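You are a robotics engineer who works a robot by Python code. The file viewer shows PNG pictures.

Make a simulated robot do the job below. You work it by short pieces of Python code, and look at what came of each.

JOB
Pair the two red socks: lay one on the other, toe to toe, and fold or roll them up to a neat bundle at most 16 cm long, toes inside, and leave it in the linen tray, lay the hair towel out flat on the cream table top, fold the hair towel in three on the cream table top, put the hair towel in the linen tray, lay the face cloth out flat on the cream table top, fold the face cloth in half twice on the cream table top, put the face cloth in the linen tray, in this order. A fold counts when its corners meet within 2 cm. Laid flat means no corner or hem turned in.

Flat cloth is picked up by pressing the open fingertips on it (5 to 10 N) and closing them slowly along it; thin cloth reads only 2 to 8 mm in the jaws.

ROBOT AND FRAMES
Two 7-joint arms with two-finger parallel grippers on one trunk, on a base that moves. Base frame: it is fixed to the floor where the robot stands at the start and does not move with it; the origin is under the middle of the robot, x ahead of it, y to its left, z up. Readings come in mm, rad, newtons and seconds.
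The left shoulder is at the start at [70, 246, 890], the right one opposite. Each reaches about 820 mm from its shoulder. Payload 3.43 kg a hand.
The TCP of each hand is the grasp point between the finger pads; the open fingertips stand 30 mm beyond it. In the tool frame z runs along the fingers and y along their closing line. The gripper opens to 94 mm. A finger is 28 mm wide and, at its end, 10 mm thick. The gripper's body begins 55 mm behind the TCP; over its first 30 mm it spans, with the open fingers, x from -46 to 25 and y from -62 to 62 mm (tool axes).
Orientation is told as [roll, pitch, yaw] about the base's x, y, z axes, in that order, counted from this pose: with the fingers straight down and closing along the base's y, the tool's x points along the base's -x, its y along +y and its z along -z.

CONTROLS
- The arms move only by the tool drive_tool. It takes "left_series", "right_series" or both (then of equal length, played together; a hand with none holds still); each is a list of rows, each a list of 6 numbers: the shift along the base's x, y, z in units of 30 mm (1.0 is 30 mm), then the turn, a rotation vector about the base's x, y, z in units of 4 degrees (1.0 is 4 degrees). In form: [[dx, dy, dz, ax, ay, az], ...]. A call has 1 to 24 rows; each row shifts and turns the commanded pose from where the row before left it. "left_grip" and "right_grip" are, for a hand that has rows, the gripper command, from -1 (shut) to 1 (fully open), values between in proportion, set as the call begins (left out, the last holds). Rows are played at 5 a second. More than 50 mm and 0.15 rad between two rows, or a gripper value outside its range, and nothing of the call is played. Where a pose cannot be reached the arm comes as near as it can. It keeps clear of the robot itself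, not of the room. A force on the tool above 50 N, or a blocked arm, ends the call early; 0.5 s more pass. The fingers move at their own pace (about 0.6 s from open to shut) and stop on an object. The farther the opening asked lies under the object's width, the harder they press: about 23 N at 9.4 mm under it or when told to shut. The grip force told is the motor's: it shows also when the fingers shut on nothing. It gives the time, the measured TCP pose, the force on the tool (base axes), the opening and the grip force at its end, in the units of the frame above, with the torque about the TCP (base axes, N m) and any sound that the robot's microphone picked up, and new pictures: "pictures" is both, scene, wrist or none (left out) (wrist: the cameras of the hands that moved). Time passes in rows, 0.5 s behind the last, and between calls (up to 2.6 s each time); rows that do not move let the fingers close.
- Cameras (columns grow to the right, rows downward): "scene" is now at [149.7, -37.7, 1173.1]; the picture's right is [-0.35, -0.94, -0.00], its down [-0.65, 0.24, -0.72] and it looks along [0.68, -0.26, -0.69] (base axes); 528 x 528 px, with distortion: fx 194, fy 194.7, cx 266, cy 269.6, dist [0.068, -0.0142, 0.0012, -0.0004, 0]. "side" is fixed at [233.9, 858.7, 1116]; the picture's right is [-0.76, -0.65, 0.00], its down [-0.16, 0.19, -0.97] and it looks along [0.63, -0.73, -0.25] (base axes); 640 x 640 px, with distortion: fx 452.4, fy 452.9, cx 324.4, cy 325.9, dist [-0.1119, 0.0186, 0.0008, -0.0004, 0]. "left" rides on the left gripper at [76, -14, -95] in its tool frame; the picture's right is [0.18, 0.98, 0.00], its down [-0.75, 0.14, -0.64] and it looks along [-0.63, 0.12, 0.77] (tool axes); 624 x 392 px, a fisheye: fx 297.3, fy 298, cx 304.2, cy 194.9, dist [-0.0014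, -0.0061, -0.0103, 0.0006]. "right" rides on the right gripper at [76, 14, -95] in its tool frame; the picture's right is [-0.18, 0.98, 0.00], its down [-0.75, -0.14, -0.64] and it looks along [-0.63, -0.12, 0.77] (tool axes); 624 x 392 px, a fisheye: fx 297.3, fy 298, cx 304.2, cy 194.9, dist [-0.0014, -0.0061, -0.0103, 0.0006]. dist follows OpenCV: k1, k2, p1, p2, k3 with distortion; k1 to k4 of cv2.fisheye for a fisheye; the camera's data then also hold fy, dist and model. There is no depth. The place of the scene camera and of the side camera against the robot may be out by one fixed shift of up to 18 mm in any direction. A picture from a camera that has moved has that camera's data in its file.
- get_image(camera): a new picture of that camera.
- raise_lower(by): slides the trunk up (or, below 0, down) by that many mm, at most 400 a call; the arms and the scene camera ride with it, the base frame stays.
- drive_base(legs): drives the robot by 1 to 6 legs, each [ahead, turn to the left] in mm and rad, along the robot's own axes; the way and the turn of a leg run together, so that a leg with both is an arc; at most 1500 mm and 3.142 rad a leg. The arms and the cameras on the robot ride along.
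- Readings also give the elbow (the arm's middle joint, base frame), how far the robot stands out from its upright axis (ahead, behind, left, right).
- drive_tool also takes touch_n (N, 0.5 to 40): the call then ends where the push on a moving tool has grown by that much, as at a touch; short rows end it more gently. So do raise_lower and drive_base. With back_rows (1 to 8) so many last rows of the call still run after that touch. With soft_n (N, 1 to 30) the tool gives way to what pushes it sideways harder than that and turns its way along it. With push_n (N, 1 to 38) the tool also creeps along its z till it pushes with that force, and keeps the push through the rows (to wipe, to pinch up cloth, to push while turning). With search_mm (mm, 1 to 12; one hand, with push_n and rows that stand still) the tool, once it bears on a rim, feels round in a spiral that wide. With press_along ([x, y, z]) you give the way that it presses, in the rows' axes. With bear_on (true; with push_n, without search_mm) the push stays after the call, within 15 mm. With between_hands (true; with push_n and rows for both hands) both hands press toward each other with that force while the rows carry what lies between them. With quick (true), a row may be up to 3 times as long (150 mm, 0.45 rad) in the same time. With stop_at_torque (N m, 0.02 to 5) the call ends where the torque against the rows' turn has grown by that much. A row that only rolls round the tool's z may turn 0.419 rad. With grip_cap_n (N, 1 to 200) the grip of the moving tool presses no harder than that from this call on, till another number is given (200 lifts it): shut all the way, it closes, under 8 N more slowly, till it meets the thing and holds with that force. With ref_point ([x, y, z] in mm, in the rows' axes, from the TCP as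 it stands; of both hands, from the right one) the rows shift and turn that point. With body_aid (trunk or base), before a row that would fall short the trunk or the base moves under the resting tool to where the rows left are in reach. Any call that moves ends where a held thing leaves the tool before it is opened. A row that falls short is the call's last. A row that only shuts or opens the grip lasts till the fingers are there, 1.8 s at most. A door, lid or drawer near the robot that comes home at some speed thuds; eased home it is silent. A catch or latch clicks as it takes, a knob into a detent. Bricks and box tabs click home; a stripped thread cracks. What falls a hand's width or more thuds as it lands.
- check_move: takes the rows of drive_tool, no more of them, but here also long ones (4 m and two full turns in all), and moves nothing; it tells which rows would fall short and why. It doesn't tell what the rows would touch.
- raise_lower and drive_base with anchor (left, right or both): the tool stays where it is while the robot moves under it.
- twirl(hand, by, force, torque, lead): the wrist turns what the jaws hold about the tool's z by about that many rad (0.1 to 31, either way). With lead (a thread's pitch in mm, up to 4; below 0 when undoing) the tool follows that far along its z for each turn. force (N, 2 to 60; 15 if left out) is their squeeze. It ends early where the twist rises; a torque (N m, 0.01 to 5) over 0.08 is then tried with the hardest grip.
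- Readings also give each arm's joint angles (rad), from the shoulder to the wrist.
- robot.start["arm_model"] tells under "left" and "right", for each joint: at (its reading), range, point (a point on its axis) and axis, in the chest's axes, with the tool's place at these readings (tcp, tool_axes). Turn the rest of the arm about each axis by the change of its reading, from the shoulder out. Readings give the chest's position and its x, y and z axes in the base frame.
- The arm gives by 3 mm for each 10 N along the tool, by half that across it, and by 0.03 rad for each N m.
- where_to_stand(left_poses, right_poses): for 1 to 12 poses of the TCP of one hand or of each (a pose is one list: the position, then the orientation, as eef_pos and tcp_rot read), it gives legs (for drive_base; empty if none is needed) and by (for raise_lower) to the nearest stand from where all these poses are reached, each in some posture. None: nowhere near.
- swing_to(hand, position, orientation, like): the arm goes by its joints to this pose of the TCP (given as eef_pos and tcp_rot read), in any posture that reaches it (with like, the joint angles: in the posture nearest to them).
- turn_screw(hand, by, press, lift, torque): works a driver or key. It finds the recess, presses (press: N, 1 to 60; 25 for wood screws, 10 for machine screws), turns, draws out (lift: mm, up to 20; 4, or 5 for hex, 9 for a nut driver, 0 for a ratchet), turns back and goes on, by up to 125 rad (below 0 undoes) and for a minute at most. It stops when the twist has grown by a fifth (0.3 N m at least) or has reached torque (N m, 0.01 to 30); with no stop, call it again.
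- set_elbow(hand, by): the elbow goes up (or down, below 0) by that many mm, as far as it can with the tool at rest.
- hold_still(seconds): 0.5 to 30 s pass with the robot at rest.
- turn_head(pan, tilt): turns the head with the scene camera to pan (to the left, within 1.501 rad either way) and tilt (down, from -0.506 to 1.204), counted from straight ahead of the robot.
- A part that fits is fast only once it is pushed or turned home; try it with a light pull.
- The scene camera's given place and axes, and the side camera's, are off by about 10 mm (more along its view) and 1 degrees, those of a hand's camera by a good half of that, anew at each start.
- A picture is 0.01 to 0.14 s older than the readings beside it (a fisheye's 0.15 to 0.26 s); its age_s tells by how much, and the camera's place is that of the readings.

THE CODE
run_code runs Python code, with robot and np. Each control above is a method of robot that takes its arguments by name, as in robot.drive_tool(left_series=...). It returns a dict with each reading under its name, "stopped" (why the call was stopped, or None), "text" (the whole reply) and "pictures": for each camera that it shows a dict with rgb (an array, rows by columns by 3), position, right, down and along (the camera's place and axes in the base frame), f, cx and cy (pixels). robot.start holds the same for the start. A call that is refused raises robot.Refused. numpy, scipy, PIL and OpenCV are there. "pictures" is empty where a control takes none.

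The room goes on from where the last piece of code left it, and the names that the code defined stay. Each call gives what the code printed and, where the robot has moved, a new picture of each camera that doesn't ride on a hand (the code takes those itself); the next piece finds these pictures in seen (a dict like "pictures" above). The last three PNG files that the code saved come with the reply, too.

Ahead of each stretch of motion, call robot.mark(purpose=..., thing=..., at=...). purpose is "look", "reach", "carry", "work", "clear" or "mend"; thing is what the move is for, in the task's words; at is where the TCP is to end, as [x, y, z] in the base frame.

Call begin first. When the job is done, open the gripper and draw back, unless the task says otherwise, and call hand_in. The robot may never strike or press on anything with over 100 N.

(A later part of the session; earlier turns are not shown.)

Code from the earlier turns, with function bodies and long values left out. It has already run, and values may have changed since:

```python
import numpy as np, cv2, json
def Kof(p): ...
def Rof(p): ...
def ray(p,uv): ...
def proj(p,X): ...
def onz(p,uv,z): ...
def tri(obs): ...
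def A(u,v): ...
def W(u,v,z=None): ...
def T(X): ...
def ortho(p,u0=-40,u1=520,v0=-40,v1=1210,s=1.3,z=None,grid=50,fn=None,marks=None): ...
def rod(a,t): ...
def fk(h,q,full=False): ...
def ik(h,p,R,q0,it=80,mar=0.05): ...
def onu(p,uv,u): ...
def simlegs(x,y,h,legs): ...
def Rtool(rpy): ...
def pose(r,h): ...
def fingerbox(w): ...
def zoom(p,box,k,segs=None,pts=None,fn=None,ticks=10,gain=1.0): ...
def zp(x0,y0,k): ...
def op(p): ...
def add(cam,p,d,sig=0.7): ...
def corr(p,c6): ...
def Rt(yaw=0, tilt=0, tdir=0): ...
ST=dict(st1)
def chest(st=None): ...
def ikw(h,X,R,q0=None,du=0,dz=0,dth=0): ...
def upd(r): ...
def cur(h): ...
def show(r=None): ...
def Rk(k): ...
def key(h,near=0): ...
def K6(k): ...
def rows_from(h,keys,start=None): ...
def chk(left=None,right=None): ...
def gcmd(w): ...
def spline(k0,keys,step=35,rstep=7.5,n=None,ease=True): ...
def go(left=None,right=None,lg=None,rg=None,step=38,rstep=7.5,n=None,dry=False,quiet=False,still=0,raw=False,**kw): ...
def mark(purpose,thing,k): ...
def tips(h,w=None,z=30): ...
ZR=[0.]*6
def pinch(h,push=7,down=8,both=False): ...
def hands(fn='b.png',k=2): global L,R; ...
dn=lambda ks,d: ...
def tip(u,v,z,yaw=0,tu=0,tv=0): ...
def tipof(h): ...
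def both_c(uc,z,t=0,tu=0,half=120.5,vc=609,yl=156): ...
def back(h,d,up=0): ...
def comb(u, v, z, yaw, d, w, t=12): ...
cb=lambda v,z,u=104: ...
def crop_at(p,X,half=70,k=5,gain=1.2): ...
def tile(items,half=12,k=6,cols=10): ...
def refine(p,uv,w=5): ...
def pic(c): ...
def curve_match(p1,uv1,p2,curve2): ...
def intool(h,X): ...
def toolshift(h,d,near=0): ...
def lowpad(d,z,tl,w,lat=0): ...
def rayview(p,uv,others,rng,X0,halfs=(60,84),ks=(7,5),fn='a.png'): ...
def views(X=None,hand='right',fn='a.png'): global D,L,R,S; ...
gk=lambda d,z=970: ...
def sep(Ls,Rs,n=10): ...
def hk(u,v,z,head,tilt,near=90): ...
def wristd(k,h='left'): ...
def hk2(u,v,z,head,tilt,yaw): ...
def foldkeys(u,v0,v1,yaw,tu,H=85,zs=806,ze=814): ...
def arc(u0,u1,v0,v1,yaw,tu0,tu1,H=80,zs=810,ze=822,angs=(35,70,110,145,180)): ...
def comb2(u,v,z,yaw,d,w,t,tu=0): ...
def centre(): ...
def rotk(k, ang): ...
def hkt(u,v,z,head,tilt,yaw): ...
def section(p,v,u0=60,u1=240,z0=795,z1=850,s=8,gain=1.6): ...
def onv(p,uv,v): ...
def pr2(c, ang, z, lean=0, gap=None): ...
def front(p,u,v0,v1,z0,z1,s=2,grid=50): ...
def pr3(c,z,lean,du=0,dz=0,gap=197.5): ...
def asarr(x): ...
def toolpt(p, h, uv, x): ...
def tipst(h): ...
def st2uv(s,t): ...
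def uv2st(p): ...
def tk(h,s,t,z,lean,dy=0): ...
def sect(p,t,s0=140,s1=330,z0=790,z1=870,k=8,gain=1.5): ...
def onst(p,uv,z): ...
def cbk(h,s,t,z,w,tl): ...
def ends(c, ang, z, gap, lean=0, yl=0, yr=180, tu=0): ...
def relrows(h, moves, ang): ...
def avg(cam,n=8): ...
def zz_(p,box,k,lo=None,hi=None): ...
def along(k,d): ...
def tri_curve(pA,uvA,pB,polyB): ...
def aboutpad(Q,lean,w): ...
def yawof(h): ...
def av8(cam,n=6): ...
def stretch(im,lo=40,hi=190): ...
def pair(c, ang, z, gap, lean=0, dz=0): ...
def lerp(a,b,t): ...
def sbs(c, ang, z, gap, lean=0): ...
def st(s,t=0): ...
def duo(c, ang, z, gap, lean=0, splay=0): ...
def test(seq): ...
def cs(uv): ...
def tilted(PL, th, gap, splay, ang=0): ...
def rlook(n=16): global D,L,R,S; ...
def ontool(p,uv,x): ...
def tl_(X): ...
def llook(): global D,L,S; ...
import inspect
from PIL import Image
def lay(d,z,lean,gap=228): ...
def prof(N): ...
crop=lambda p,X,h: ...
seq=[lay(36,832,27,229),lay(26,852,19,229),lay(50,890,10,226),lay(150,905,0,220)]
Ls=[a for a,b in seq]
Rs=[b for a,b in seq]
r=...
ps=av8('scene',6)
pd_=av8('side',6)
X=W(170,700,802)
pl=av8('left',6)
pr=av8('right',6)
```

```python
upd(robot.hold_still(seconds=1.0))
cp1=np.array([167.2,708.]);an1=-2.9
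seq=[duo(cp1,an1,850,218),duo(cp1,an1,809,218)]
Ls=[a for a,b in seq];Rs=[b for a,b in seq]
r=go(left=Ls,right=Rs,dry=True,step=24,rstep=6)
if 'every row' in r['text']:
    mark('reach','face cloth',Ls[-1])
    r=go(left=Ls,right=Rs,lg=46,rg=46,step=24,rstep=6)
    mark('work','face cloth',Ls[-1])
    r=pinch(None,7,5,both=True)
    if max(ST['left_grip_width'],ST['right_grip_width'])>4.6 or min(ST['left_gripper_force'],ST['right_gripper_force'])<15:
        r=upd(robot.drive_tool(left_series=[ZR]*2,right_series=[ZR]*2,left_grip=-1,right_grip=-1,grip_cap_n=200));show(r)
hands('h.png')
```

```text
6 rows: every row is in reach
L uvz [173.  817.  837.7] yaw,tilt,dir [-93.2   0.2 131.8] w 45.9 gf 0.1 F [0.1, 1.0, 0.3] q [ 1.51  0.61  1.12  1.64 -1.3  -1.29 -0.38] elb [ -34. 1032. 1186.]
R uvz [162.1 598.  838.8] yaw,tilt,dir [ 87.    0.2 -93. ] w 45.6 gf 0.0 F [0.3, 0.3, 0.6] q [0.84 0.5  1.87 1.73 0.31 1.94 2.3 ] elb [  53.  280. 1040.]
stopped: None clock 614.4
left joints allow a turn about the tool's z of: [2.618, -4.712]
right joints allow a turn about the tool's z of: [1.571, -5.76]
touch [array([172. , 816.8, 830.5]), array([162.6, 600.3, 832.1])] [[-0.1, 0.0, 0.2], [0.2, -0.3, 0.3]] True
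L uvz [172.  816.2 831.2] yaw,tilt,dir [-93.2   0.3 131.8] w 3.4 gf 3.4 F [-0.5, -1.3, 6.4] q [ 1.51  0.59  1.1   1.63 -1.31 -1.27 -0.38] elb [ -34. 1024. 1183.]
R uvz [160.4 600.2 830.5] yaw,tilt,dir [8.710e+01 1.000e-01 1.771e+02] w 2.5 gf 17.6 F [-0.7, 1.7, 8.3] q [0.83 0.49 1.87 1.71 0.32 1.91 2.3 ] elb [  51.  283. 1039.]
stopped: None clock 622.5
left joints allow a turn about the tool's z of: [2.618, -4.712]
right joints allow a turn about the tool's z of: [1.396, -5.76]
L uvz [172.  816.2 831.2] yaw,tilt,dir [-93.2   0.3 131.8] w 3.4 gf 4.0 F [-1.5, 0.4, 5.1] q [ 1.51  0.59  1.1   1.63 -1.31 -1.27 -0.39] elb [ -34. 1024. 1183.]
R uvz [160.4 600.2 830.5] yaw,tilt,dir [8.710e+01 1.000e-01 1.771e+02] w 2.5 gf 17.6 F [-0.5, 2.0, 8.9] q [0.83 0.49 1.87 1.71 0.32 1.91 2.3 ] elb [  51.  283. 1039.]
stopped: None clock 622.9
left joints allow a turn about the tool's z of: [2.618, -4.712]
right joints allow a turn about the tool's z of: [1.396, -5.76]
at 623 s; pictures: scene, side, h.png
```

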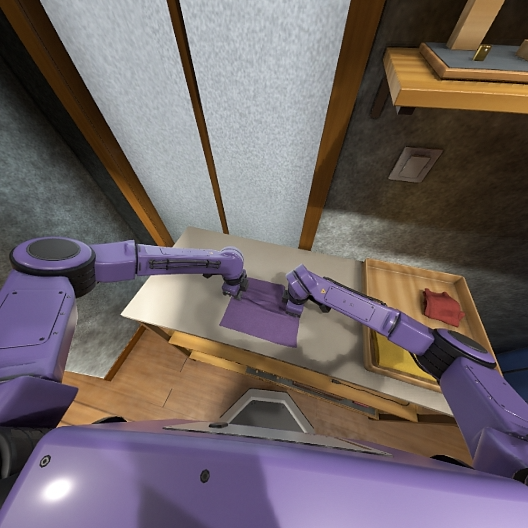

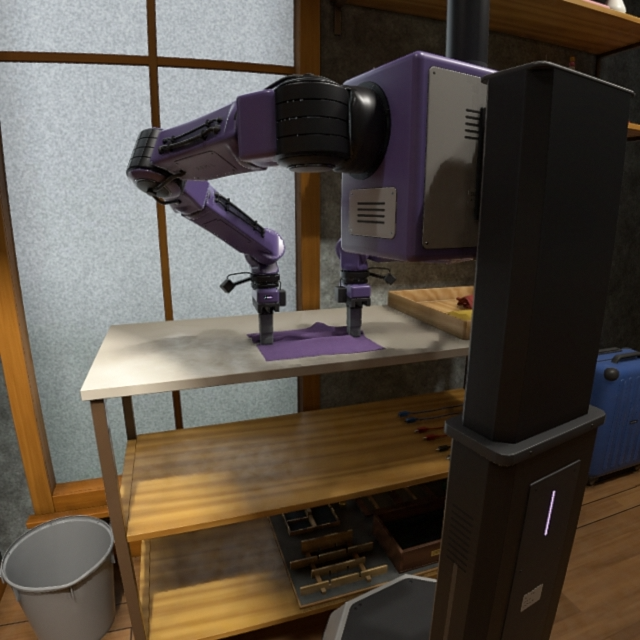

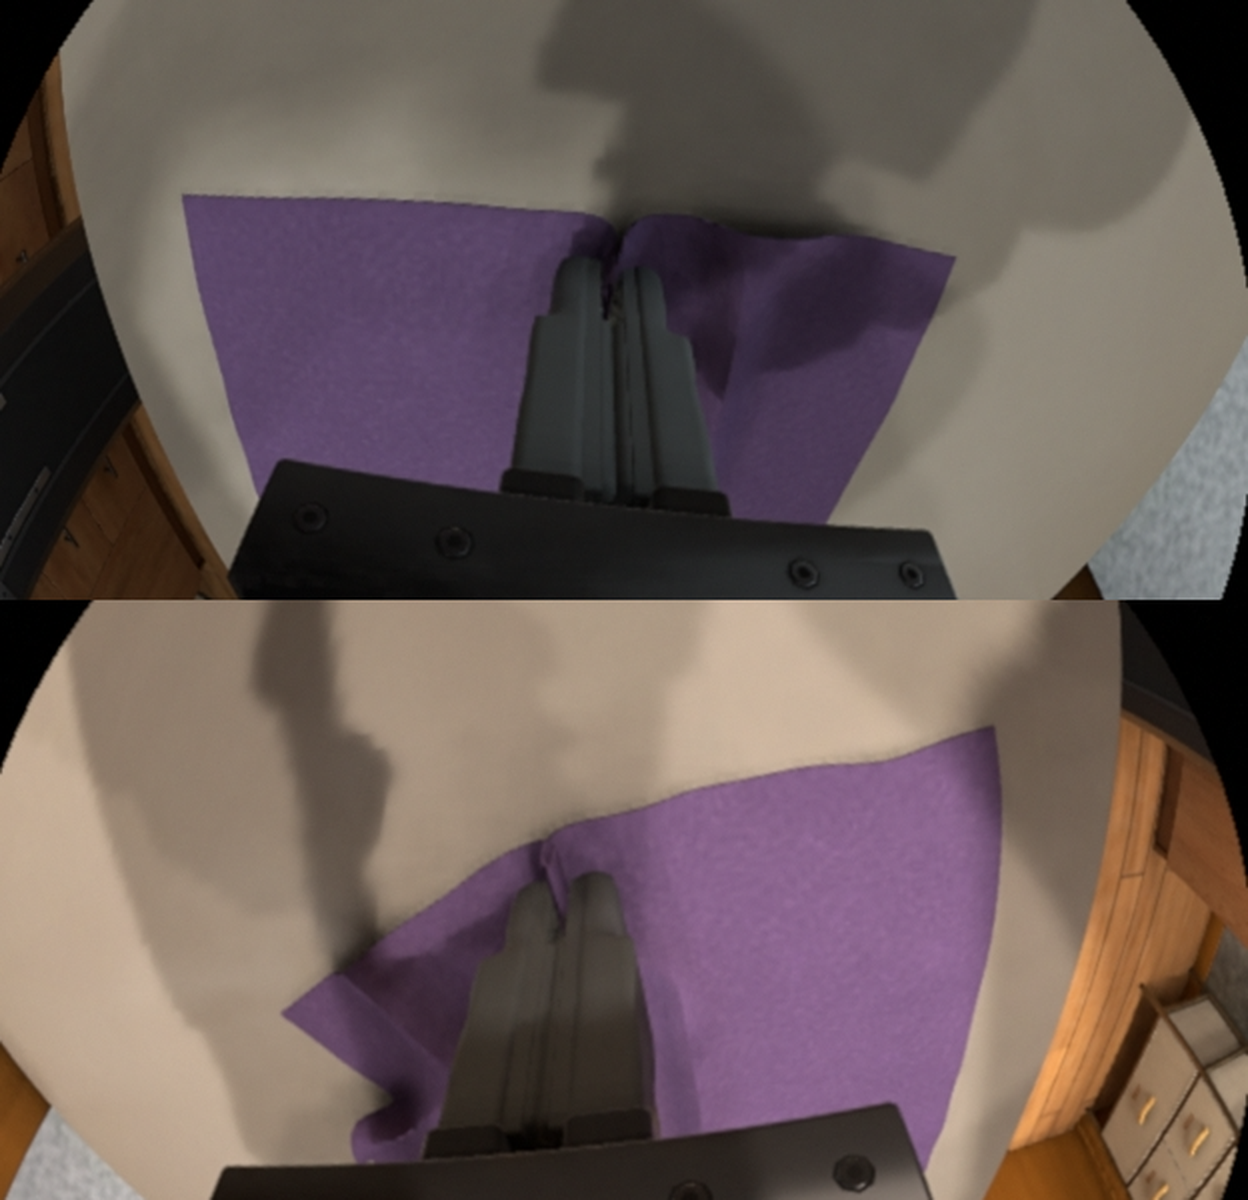

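```python
pl=av8('left',6);pr=av8('right',6);ps=av8('scene',6);pd_=av8('side',6)
oa=ortho(pl,-20,340,520,880,2.0,802,fn='a.png')
ob=ortho(pr,-20,340,520,880,2.0,802,fn='b.png')
ia=Image.open('a.png');ib=Image.open('b.png');im=Image.new('RGB',(ia.width*2,ia.height));im.paste(ia,(0,0));im.paste(ib,(ia.width,0));im.save('a.png')
X=W(170,700,802)
zoom(ps,crop(ps,X,55),9,fn='b.png',gain=1.6)
zoom(pd_,crop(pd_,X,80),7,fn='c.png',gain=1.6)
```

```text
at 623 s; pictures: a.png, b.png, c.png
```

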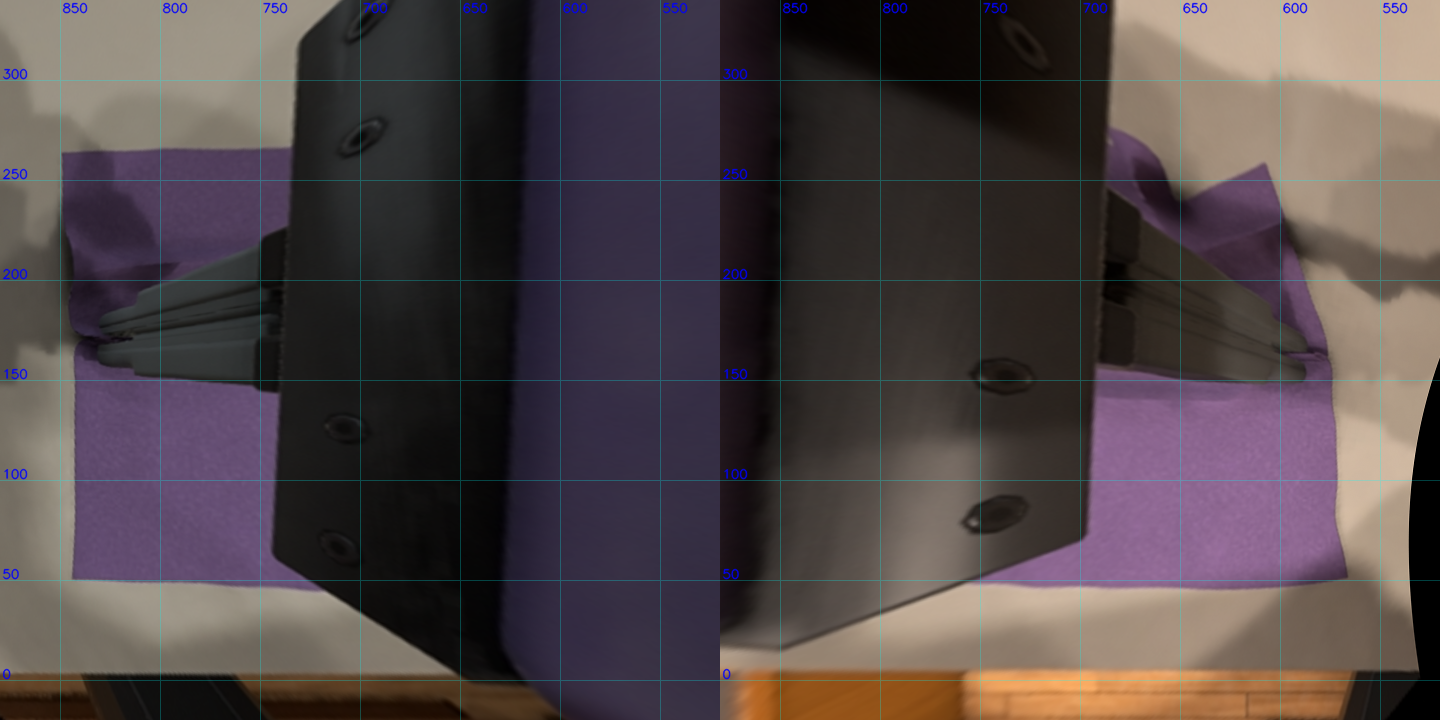

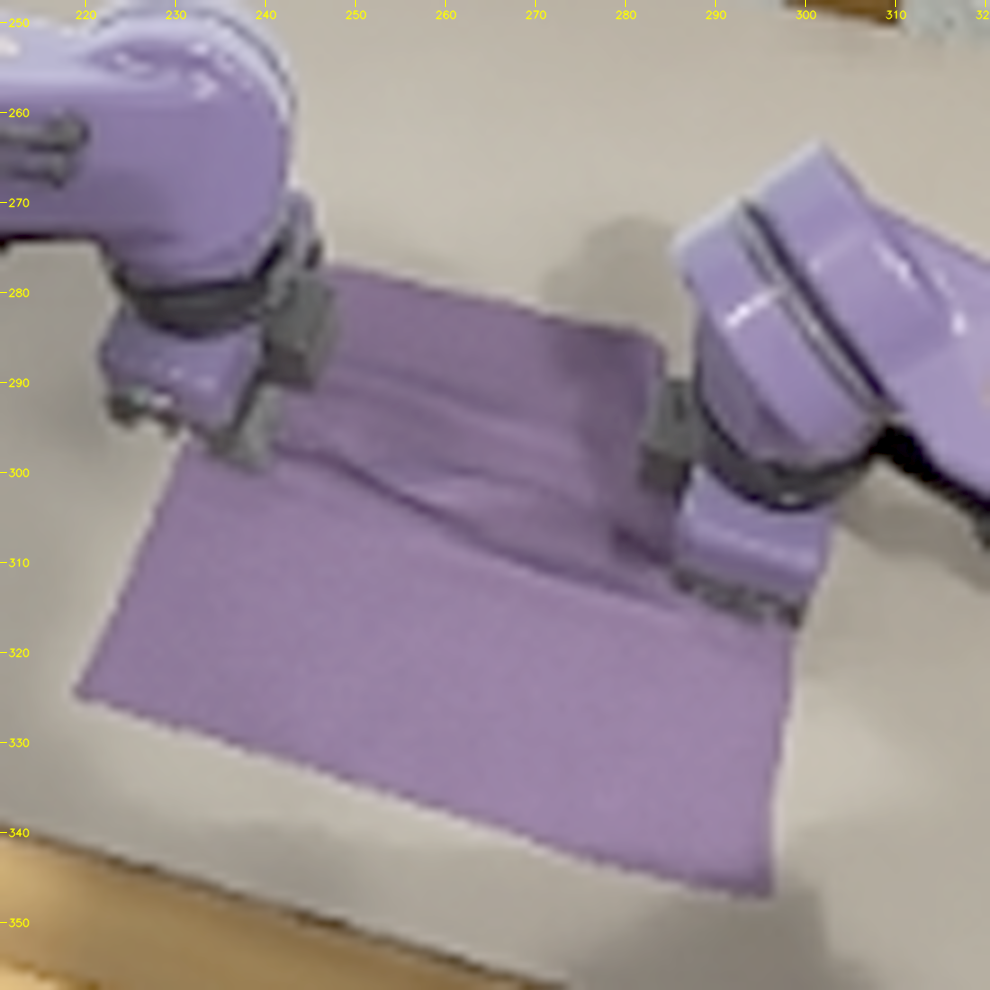

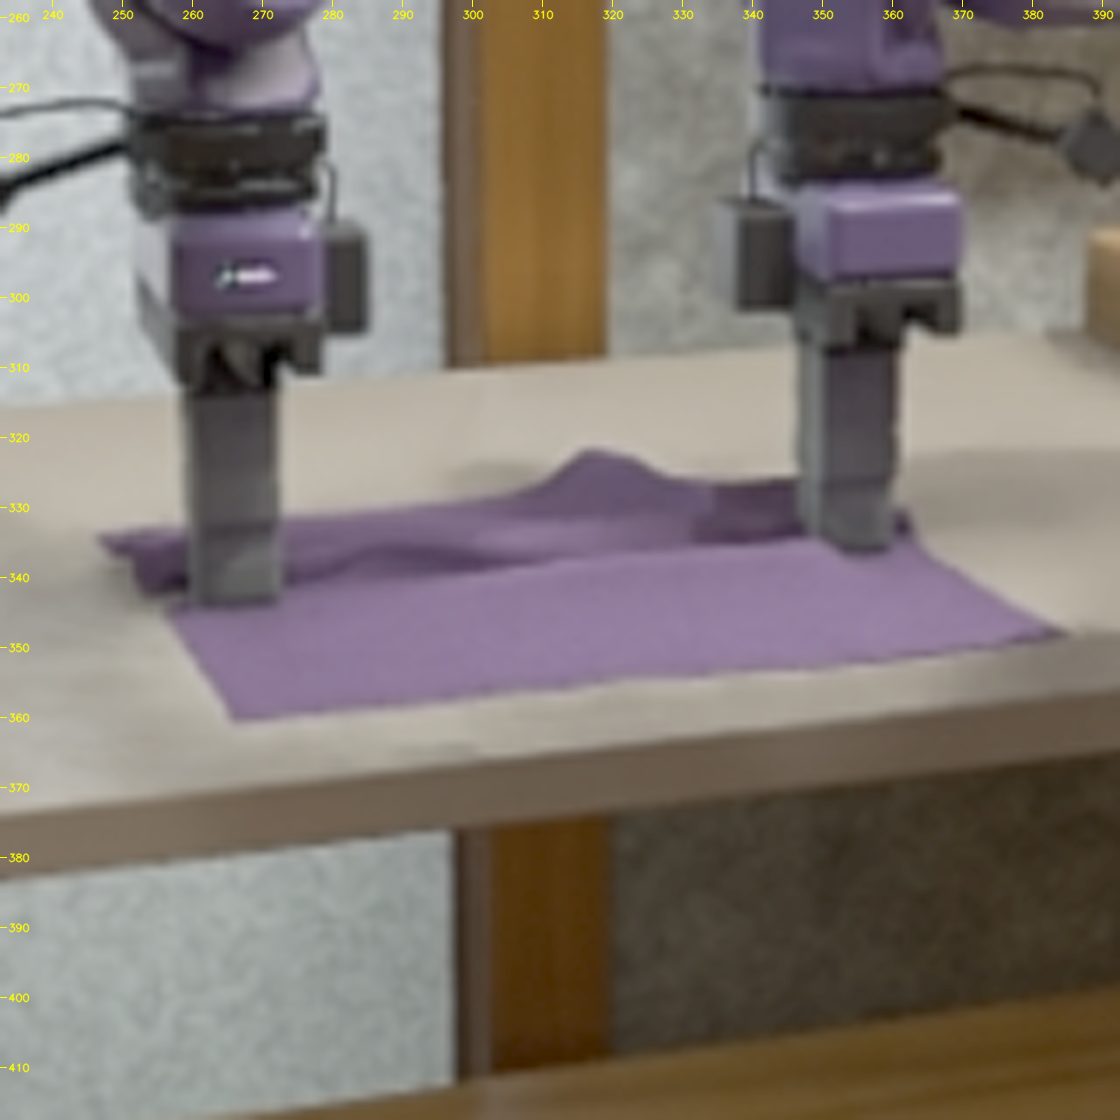

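```python
rw=[[0,0,0.03,0,0,0]]*3
r=upd(robot.drive_tool(left_series=rw,right_series=rw));show(r)
hands('h.png')
```

```text
L uvz [172.4 816.1 831.3] yaw,tilt,dir [-93.2   0.4 137. ] w 3.4 gf 3.2 F [-1.3, 0.5, 2.7] q [ 1.51  0.59  1.1   1.63 -1.3  -1.27 -0.38] elb [ -35. 1024. 1184.]
R uvz [160.8 600.1 830.6] yaw,tilt,dir [8.710e+01 1.000e-01 1.771e+02] w 2.5 gf 17.3 F [-0.5, 2.2, 3.0] q [0.83 0.49 1.87 1.71 0.32 1.91 2.31] elb [  55.  283. 1038.]
stopped: None clock 623.6
left joints allow a turn about the tool's z of: [2.618, -4.712]
right joints allow a turn about the tool's z of: [1.396, -5.76]
at 624 s; pictures: scene, side, h.png
```

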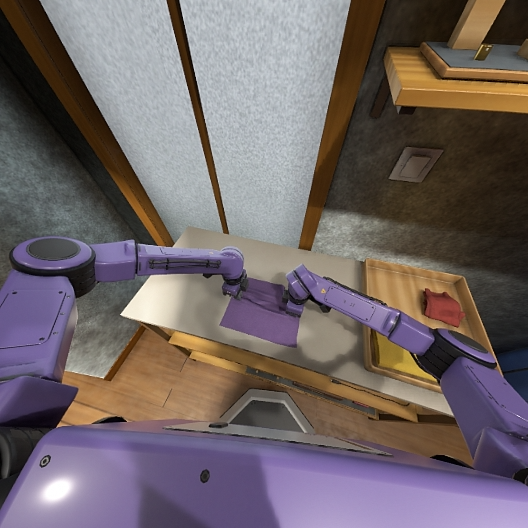

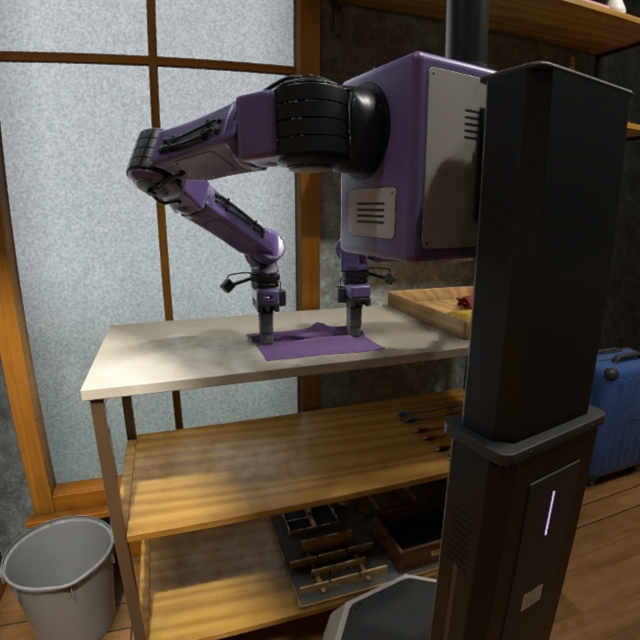

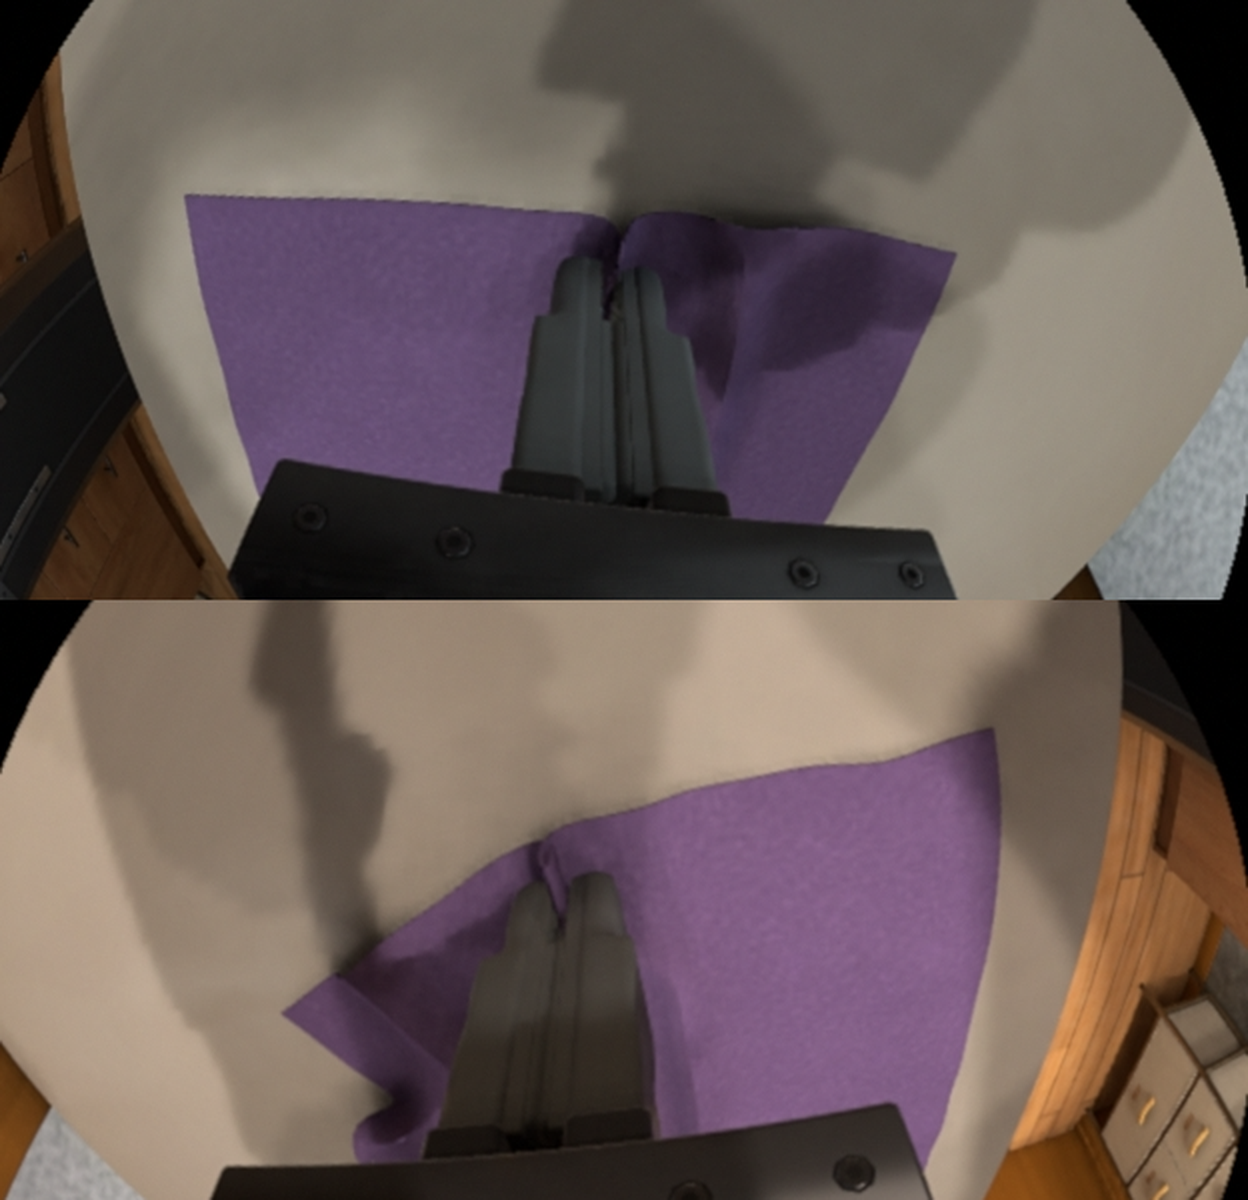

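```python
r=upd(robot.drive_tool(left_series=[ZR]*4,left_grip=-1,grip_cap_n=60));show(r);print(r['text'][:1500])
```

```text
L uvz [172.4 816.2 831.9] yaw,tilt,dir [-93.2   0.4 137. ] w 2.9 gf 2.5 F [-1.4, -1.4, 2.8] q [ 1.51  0.59  1.1   1.63 -1.3  -1.27 -0.38] elb [ -35. 1024. 1184.]
R uvz [161.  599.9 830.6] yaw,tilt,dir [  87.     0.2 -126.7] w 2.5 gf 17.3 F [1.2, 1.0, 3.4] q [0.84 0.49 1.87 1.71 0.31 1.92 2.31] elb [  55.  283. 1038.]
stopped: None clock 624.6
left joints allow a turn about the tool's z of: [2.618, -4.712]
clock: 624.6
left_eef_pos: [1013.9, 176.0, 831.9]
left_tcp_rot: [-0.006, 0.005, -2.159]
left_wrist_force: [-1.4, -1.4, 2.8]
left_mean force: [-0.81, -0.21, 2.46]
left_torque: [0.02, 0.01, 0.02]
left_grip_width: 2.9
left_gripper_force: 2.5
left_joint angles: [1.511, 0.593, 1.1, 1.627, -1.304, -1.267, -0.384]
left_elbow: [941.0, 459.7, 1184.4]
right_eef_pos: [894.2, -4.5, 830.6]
right_tcp_rot: [0.002, 0.003, 0.985]
right_wrist_force: [1.2, 1.0, 3.4]
right_mean force: [0.33, 0.76, 2.45]
right_torque: [0.02, 0.0, -0.02]
right_grip_width: 2.5
right_gripper_force: 17.3
right_joint angles: [0.836, 0.49, 1.869, 1.714, 0.314, 1.915, 2.306]
right_elbow: [642.2, -223.3, 1037.7]
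left joints allow a turn about the tool's z of: [2.618, -4.712]
trunk travel left (down, up): [-793.0, 47.0]
robot x, y, heading: [501.9, 210.4, -0.355]
stands out: [546.0, 272.0, 464.0, 429.0]
chest position: [503.7, 211.0, 1212.5]
chest axes: [[0.9379, -0.3468, 0.0004], [0.3468, 0.9379, 0.0001], [-0.0004, 0.0001, 1.0]]
head pan, tilt: [0.098, 0.951]
at 625 s; pictures: scene, side
```

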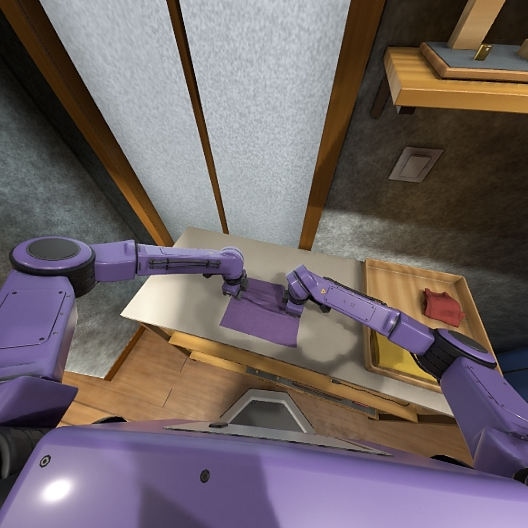

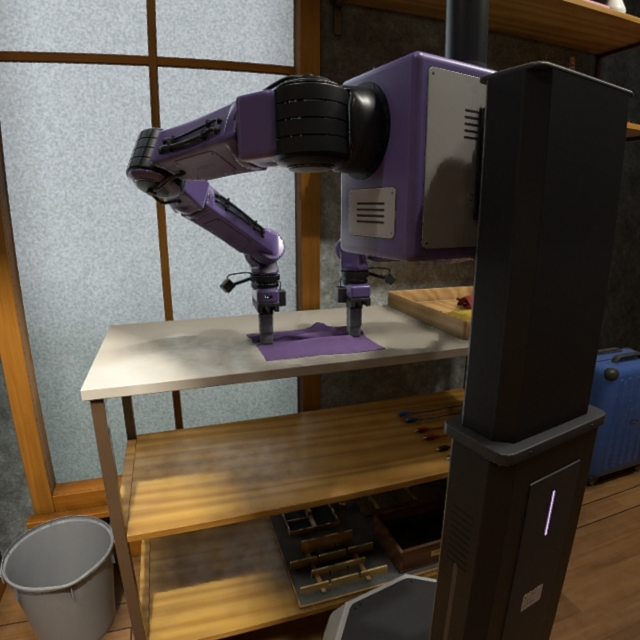

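```python
r=upd(robot.drive_tool(left_series=[ZR],left_grip=gcmd(6.5),grip_cap_n=200));print(ST['left_grip_width'],ST['left_gripper_force'],r['clock'])
r=upd(robot.drive_tool(left_series=[ZR]*2,left_grip=-1,grip_cap_n=200));show(r)
hands('h.png')
```

```text
5.8 0.2 625.4
L uvz [172.5 816.9 831.9] yaw,tilt,dir [-93.1   0.2 131.9] w 2.1 gf 23.2 F [-0.4, -1.1, 2.2] q [ 1.51  0.59  1.1   1.63 -1.31 -1.26 -0.38] elb [ -35. 1024. 1184.]
R uvz [161.  599.9 830.6] yaw,tilt,dir [  87.     0.2 -126.7] w 2.5 gf 16.9 F [0.4, 1.3, 2.3] q [0.84 0.49 1.87 1.71 0.31 1.92 2.31] elb [  55.  283. 1038.]
stopped: None clock 626.2
left joints allow a turn about the tool's z of: [2.618, -4.712]
at 626 s; pictures: scene, side, h.png
```

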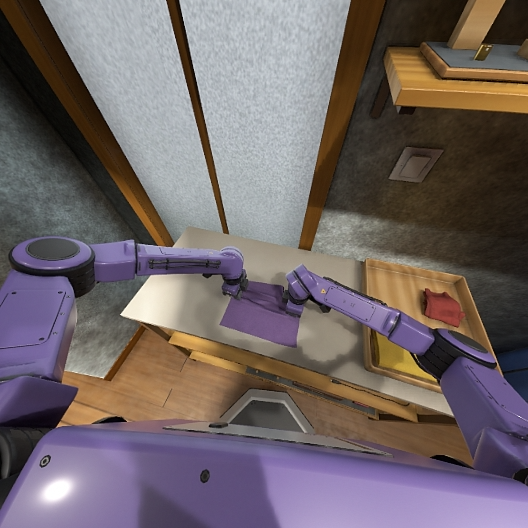

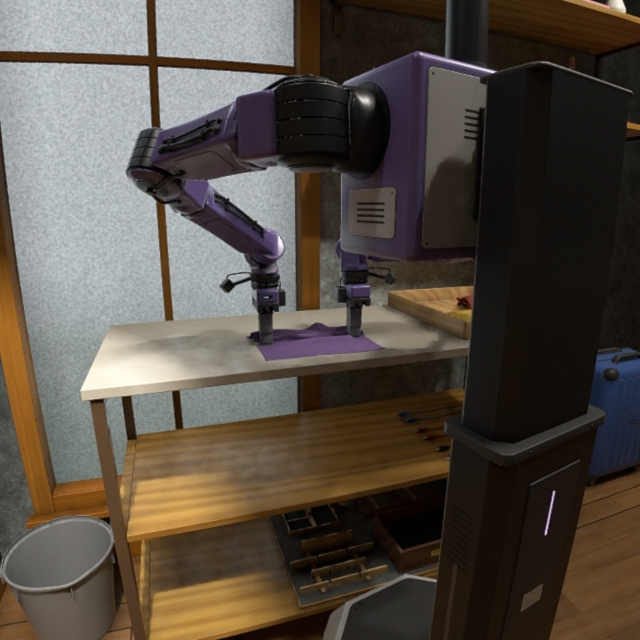

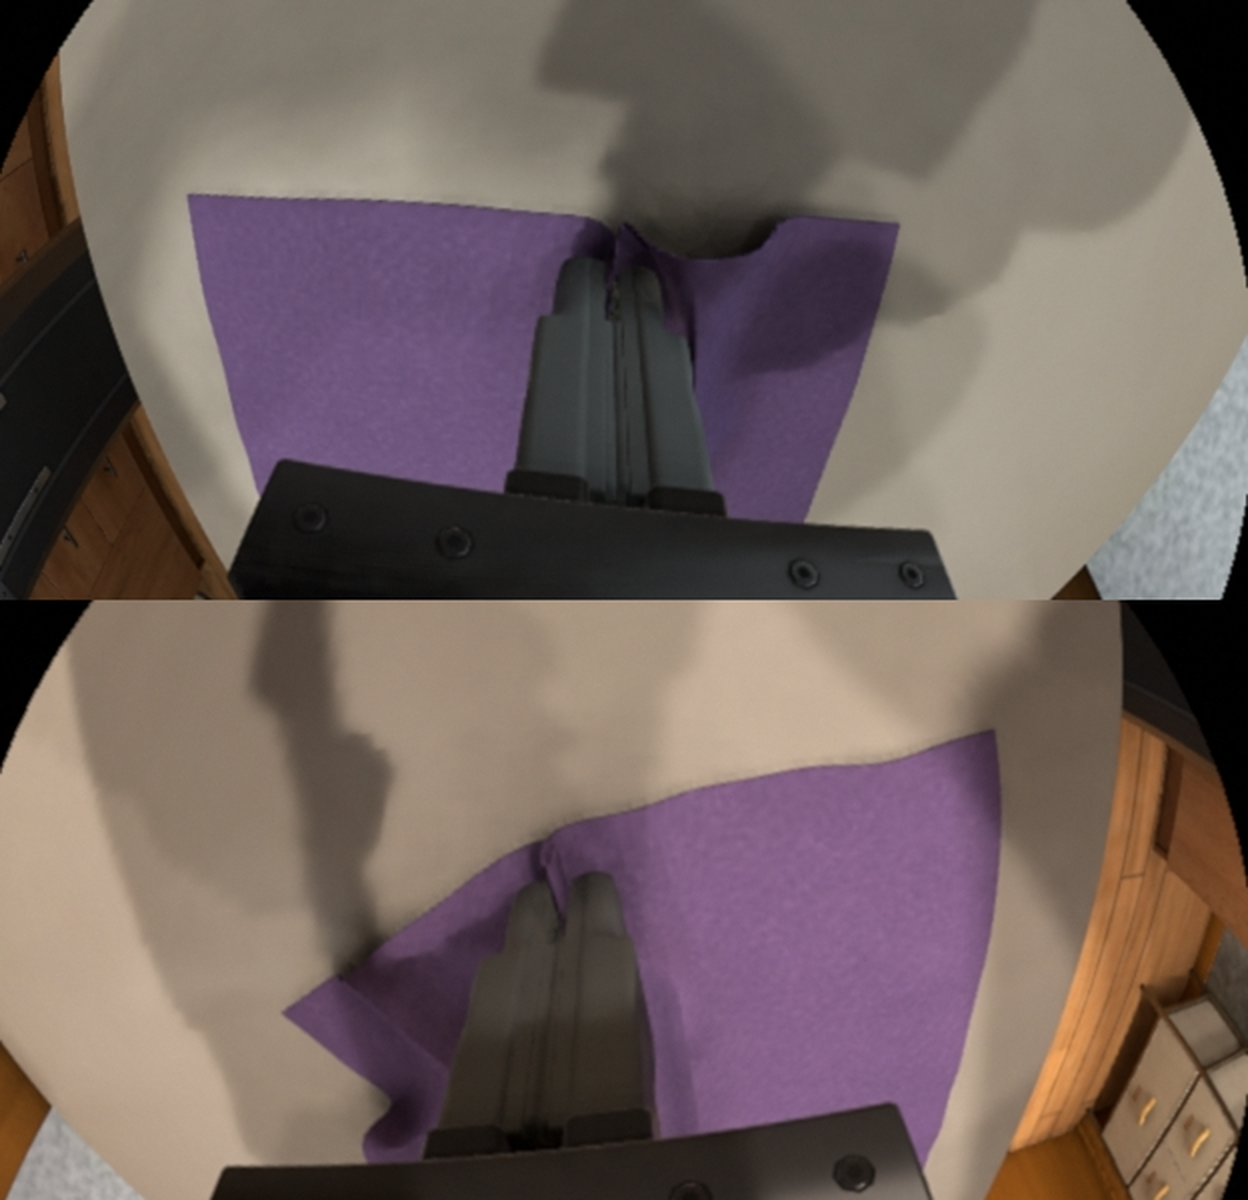

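```python
C1=np.array([215,690.]);a1=-6.;f1=np.array([np.cos(np.radians(a1)),np.sin(np.radians(a1))])
seq=[duo(cp1,an1,850,218),duo(cp1+[6,-1],an1,905,219),duo((235,697),-4.5,940,219,4),duo(C1+128*f1,a1,936,219,8)]
sw1=[duo(C1+o*f1,a1,z,219,l) for o,z,l in [(100,910,8),(50,880,13),(0,848,24),(-49,818,35)]]
print(test(seq+sw1))
Ls=[a for a,b in seq];Rs=[b for a,b in seq]
r=go(left=Ls,right=Rs,dry=True,step=20,rstep=6)
if 'every row' in r['text']:
    mark('work','face cloth',Ls[-1])
    r=go(left=Ls,right=Rs,step=20,rstep=6)
upd(robot.hold_still(seconds=0.8))
ps=av8('scene',6);pd_=av8('side',6)
X=W(343,677,880)
zoom(ps,crop(ps,X,50),9,fn='a.png',gain=1.6)
zoom(pd_,crop(pd_,X,70),7,fn='b.png',gain=1.6)
hands('h.png')
```

```text
every row is in reach
17 rows: every row is in reach
L uvz [349.4 785.7 964.1] yaw,tilt,dir [-96.    8.1  -5.6] w 2.1 gf 23.5 F [0.0, -0.2, -0.7] q [ 1.61  0.2   1.27  0.92 -1.   -1.47 -0.72] elb [  22.  926. 1213.]
R uvz [327.  566.7 965.2] yaw,tilt,dir [84.4  7.9 -4.8] w 2.5 gf 17.4 F [0.1, 0.1, -0.7] q [1.21 0.46 1.93 1.37 0.43 1.99 2.02] elb [ 101.  303. 1124.]
stopped: None clock 630.3
left joints allow a turn about the tool's z of: [2.269, -4.363]
right joints allow a turn about the tool's z of: [1.571, -5.236]
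at 631 s; pictures: scene, side, a.png, b.png, h.png
```

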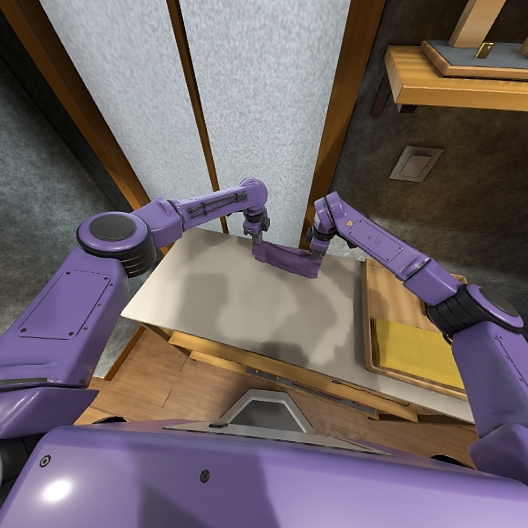

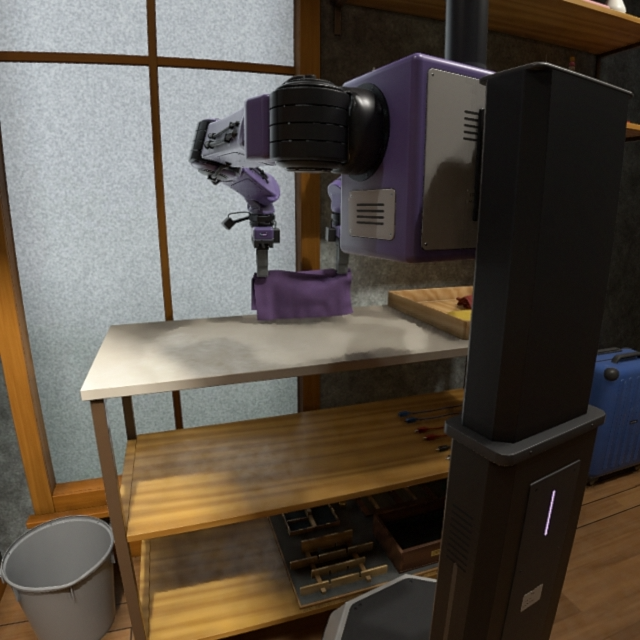

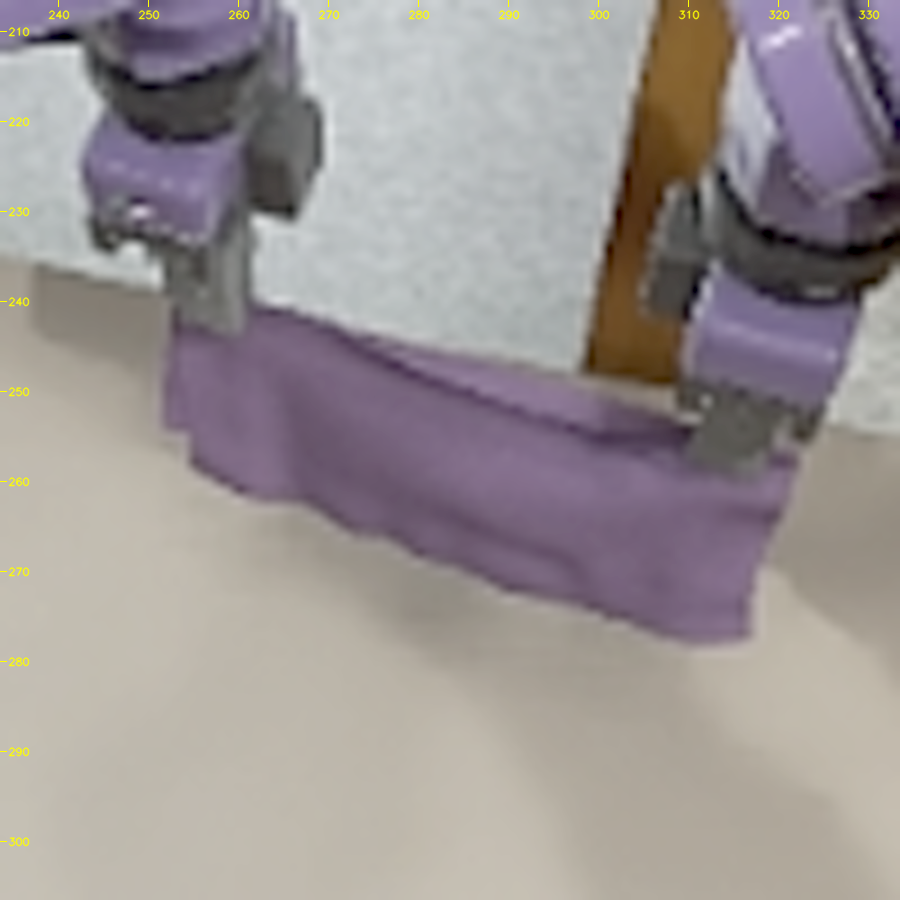

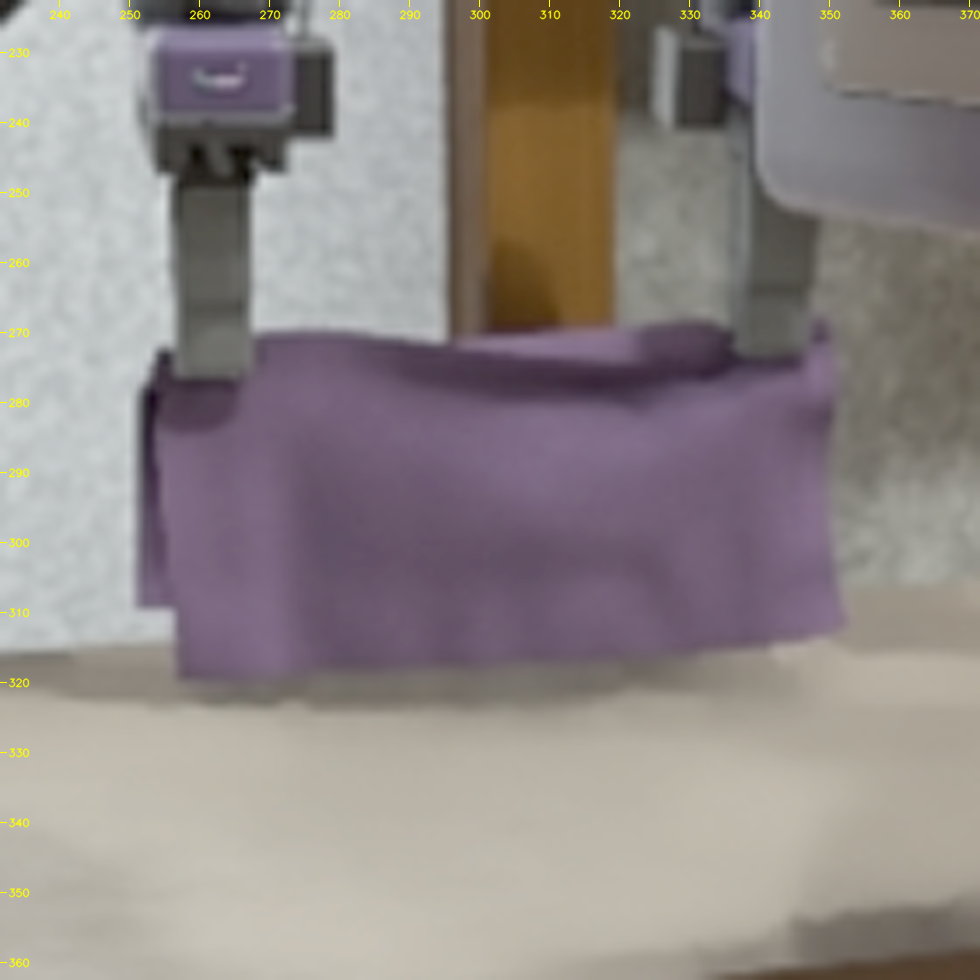

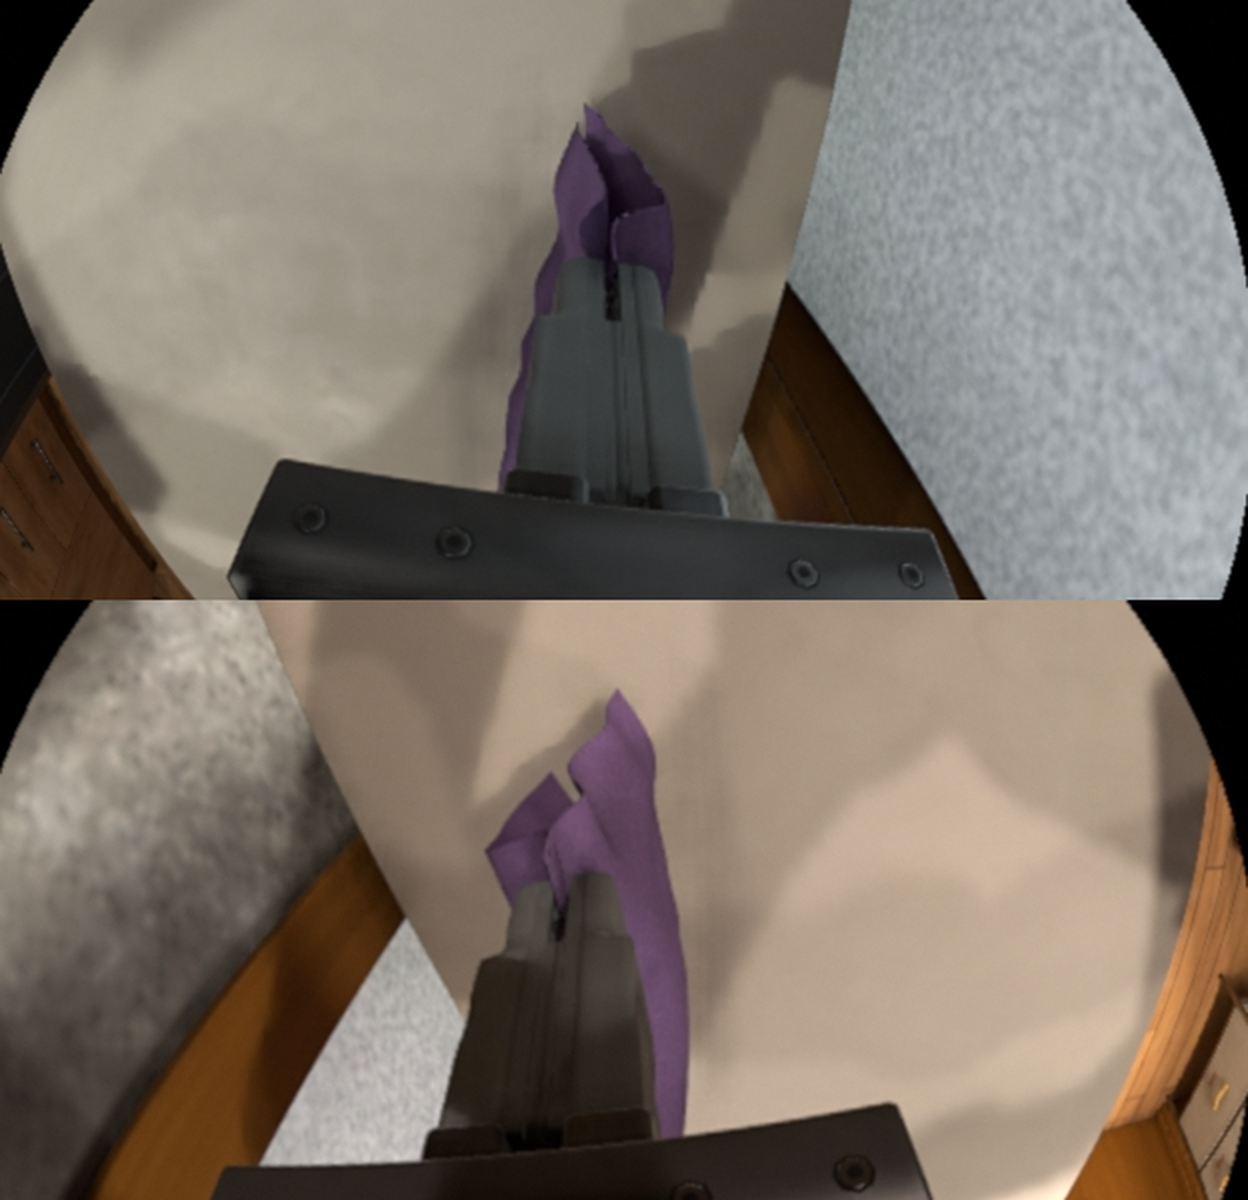

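```python
pl=av8('left',6);pr=av8('right',6)
zoom(pl,(250,35,370,165),8,fn='a.png',gain=2.0)
zoom(pr,(225,30,360,175),7,fn='b.png',gain=1.5)
zoom(pd_,(240,262,290,328),15,fn='c.png',gain=1.6)
```

```text
at 631 s; pictures: a.png, b.png, c.png
```

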